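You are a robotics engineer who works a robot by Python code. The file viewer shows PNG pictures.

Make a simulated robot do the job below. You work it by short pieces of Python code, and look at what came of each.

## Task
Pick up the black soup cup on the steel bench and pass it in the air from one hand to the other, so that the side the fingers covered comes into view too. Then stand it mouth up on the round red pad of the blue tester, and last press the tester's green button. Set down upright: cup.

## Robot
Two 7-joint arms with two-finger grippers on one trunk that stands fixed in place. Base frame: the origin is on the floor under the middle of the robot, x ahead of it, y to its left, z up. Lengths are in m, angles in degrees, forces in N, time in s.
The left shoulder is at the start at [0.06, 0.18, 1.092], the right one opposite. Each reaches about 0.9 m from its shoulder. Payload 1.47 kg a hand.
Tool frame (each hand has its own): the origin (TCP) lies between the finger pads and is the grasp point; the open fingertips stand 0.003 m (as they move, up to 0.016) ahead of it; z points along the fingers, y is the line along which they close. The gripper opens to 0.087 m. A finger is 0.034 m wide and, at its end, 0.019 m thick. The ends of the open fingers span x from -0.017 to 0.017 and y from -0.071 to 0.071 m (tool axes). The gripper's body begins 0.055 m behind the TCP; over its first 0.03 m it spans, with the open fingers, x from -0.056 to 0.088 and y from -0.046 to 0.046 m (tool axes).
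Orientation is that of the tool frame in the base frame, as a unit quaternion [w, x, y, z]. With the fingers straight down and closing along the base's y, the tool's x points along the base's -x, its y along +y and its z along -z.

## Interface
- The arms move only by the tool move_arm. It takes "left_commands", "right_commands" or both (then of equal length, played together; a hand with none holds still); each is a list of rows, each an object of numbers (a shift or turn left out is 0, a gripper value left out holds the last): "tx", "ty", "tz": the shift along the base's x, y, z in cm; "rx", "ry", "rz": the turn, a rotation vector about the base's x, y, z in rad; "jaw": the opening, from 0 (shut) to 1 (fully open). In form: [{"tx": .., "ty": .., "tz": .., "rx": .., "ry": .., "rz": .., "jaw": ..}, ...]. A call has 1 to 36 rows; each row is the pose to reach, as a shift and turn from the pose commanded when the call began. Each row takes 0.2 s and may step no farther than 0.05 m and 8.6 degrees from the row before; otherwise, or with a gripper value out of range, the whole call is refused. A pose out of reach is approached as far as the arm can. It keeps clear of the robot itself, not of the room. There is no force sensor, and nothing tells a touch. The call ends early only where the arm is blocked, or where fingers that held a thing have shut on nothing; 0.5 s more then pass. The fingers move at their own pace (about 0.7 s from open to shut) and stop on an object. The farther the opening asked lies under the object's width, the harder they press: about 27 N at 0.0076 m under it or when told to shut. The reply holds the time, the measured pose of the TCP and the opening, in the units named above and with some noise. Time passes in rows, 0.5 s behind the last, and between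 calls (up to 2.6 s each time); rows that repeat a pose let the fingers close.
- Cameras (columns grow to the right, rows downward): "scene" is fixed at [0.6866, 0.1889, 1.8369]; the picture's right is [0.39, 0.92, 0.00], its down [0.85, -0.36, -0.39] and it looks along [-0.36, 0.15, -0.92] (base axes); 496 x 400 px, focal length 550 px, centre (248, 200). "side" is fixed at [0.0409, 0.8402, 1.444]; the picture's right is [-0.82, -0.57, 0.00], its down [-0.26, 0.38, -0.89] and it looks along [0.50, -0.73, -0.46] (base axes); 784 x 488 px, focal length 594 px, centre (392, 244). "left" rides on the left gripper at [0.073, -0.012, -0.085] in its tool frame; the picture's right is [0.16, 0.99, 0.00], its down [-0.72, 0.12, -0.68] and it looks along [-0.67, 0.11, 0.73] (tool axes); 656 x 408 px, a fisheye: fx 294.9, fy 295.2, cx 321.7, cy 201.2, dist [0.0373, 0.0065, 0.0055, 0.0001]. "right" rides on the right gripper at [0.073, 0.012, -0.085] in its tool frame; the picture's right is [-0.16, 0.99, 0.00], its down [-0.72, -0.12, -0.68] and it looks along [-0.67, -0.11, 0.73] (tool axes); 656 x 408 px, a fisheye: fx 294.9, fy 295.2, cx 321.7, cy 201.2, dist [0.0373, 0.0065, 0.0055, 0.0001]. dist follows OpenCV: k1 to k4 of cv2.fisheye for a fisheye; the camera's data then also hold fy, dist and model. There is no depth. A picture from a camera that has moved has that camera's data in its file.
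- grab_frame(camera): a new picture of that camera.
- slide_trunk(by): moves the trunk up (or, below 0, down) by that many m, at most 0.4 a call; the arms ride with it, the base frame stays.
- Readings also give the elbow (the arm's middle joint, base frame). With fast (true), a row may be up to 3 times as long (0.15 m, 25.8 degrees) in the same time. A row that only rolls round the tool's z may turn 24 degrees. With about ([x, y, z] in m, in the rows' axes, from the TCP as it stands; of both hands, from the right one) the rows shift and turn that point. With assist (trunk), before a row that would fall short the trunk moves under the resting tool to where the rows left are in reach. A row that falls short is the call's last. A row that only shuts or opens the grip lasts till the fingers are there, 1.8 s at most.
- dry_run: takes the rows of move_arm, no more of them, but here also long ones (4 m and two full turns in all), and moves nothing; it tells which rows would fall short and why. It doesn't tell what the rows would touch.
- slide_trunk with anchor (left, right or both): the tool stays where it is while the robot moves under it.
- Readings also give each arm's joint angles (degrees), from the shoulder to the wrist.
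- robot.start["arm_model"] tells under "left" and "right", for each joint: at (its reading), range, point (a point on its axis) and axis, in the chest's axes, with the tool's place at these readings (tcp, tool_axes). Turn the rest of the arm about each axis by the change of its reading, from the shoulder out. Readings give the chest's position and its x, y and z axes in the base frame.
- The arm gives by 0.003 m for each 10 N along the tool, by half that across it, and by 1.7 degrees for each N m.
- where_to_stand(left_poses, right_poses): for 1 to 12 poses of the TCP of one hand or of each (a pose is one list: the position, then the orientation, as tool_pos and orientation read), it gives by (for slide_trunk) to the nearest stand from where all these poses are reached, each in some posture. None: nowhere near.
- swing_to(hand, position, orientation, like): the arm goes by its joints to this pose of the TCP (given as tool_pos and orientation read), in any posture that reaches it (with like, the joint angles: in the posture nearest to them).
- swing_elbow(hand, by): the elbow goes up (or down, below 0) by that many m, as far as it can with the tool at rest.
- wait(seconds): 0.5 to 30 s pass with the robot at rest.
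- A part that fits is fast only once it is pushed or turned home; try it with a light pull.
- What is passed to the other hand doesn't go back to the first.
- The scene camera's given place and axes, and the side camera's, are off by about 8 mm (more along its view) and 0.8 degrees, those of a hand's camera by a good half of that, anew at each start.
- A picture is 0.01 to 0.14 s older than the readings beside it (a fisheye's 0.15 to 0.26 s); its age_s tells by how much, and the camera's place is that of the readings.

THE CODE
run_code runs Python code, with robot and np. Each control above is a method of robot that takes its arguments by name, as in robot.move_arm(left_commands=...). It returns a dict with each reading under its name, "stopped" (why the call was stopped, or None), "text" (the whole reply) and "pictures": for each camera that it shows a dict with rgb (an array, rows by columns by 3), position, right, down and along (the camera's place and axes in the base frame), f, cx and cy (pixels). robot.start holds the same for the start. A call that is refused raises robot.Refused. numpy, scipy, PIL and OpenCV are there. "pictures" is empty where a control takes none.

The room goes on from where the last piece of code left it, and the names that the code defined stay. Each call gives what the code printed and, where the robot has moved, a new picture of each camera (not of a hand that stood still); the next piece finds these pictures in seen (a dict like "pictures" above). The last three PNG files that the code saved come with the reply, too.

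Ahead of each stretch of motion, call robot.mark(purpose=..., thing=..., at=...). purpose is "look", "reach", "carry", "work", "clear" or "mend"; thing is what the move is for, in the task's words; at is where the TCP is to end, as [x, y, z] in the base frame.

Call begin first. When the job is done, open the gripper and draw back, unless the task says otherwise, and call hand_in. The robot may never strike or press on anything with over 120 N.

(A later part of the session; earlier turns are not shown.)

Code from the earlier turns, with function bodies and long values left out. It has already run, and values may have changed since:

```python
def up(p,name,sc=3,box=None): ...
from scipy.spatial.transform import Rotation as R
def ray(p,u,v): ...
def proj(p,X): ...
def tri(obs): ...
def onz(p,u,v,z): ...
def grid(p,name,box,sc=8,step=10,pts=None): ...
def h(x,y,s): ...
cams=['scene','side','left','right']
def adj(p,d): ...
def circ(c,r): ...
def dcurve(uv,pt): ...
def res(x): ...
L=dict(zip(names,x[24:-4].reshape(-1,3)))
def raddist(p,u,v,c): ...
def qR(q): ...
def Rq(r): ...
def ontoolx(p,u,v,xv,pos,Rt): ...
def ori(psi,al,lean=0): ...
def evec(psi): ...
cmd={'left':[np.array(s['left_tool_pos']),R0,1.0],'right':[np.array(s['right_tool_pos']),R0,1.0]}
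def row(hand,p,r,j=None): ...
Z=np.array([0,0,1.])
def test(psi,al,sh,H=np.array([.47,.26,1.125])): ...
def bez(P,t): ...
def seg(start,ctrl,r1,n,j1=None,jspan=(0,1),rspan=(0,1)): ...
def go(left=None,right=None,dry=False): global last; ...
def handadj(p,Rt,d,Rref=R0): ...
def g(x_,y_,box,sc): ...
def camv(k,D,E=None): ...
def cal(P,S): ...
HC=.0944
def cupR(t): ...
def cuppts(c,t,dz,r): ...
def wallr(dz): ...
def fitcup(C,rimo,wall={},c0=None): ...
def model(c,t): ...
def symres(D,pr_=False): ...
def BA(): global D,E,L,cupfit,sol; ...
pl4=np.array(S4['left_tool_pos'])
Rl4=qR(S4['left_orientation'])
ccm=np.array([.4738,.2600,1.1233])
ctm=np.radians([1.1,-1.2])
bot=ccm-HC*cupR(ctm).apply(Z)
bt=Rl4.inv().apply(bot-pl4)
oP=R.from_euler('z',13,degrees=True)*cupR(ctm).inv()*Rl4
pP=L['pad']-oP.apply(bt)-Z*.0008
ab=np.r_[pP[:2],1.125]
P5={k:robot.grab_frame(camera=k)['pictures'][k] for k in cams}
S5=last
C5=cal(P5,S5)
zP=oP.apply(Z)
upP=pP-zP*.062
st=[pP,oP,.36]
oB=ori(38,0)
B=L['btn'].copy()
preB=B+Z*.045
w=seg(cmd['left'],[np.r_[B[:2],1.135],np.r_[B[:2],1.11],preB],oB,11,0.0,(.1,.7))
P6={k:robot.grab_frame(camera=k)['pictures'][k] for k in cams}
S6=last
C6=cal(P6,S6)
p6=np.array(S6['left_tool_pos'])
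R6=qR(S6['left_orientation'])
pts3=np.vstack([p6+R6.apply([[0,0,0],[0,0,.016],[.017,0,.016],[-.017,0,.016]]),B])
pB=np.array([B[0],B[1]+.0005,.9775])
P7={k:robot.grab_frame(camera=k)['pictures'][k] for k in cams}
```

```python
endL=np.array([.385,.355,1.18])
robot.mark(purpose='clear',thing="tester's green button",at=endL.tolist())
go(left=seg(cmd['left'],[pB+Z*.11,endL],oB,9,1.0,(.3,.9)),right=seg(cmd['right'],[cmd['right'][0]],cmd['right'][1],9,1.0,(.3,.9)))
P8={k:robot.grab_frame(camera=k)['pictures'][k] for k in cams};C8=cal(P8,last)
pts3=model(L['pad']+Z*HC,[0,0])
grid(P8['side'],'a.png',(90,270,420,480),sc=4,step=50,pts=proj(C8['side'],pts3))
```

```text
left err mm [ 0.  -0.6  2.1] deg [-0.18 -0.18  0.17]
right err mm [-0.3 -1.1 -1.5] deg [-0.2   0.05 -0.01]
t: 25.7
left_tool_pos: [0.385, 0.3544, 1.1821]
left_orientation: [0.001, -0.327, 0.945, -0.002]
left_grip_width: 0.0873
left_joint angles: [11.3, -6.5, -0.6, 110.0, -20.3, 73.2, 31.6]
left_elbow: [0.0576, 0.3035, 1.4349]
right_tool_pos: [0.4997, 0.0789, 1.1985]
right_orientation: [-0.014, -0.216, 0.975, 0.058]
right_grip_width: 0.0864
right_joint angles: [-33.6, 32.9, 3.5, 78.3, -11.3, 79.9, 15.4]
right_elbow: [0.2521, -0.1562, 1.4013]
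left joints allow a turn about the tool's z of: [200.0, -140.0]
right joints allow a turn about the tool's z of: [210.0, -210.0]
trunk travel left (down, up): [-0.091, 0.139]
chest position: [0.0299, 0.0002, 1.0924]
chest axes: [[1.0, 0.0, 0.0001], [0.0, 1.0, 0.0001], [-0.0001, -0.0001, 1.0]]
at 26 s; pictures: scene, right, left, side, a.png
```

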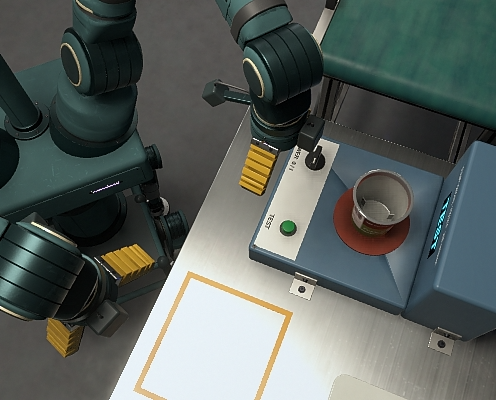

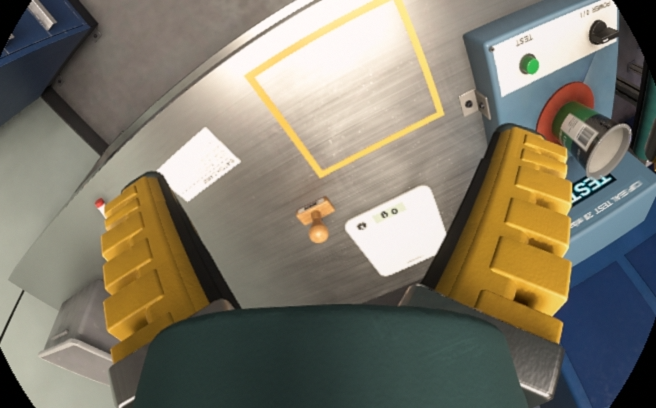

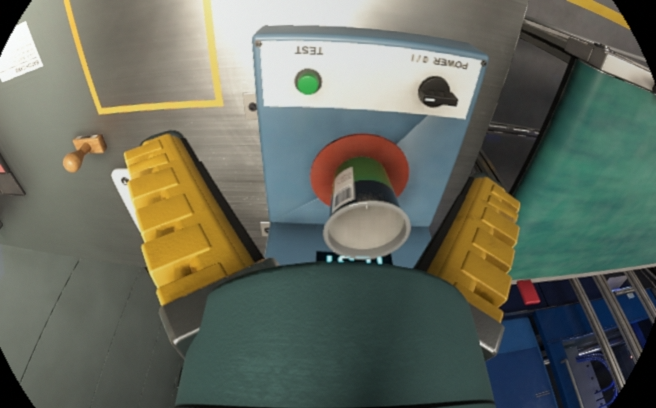

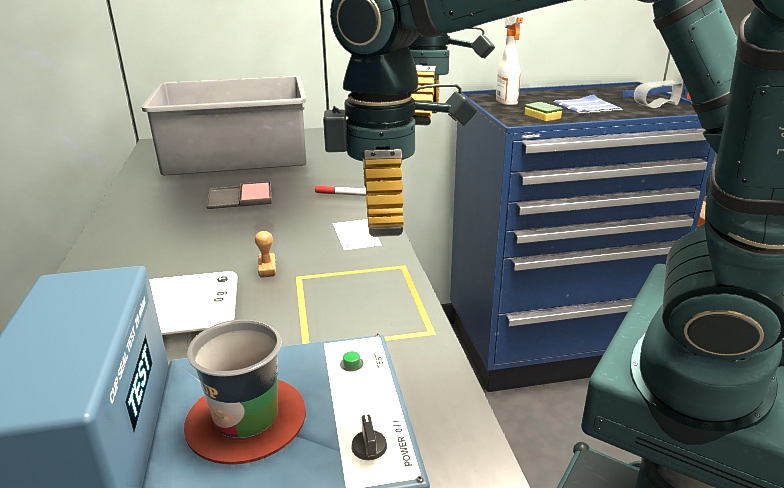

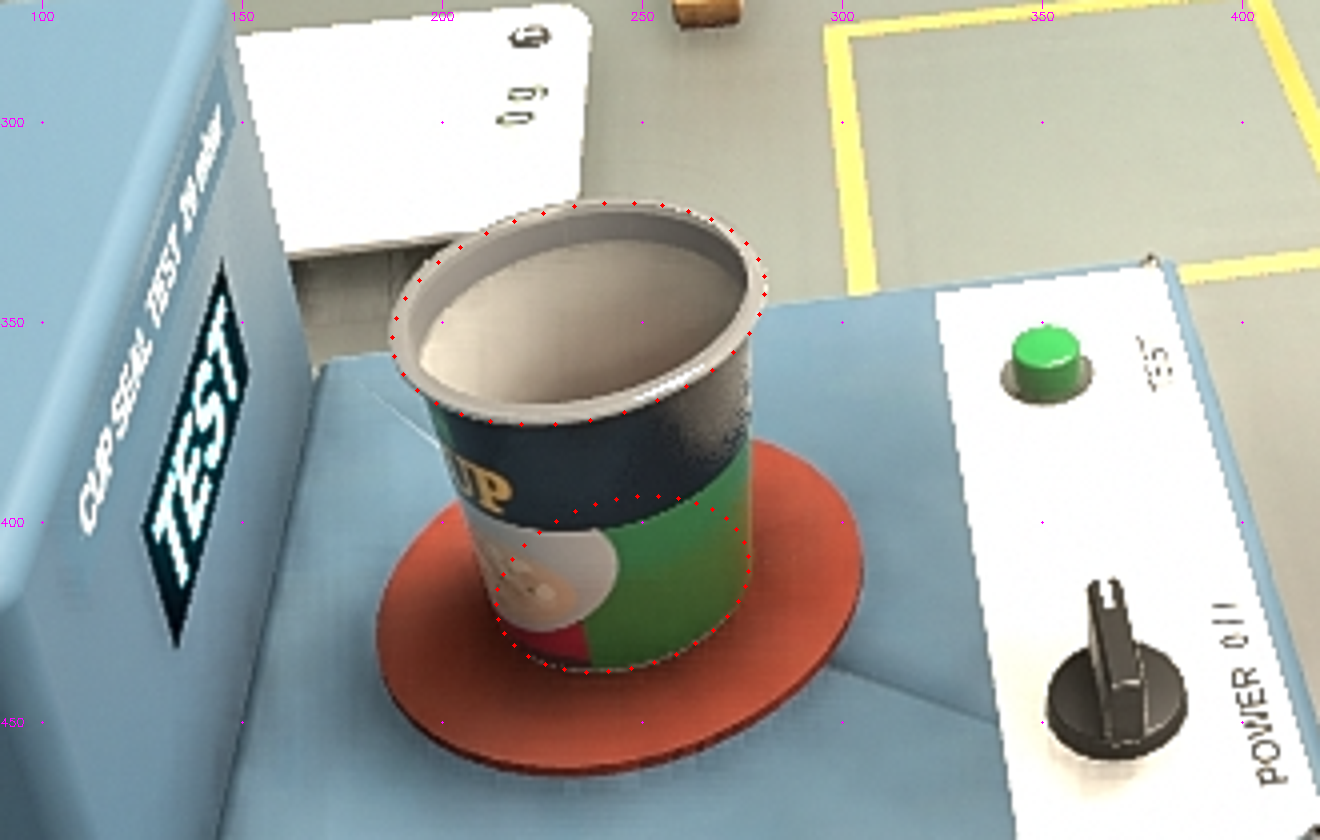

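Request:
hand_in()

```text
Handed in.
```

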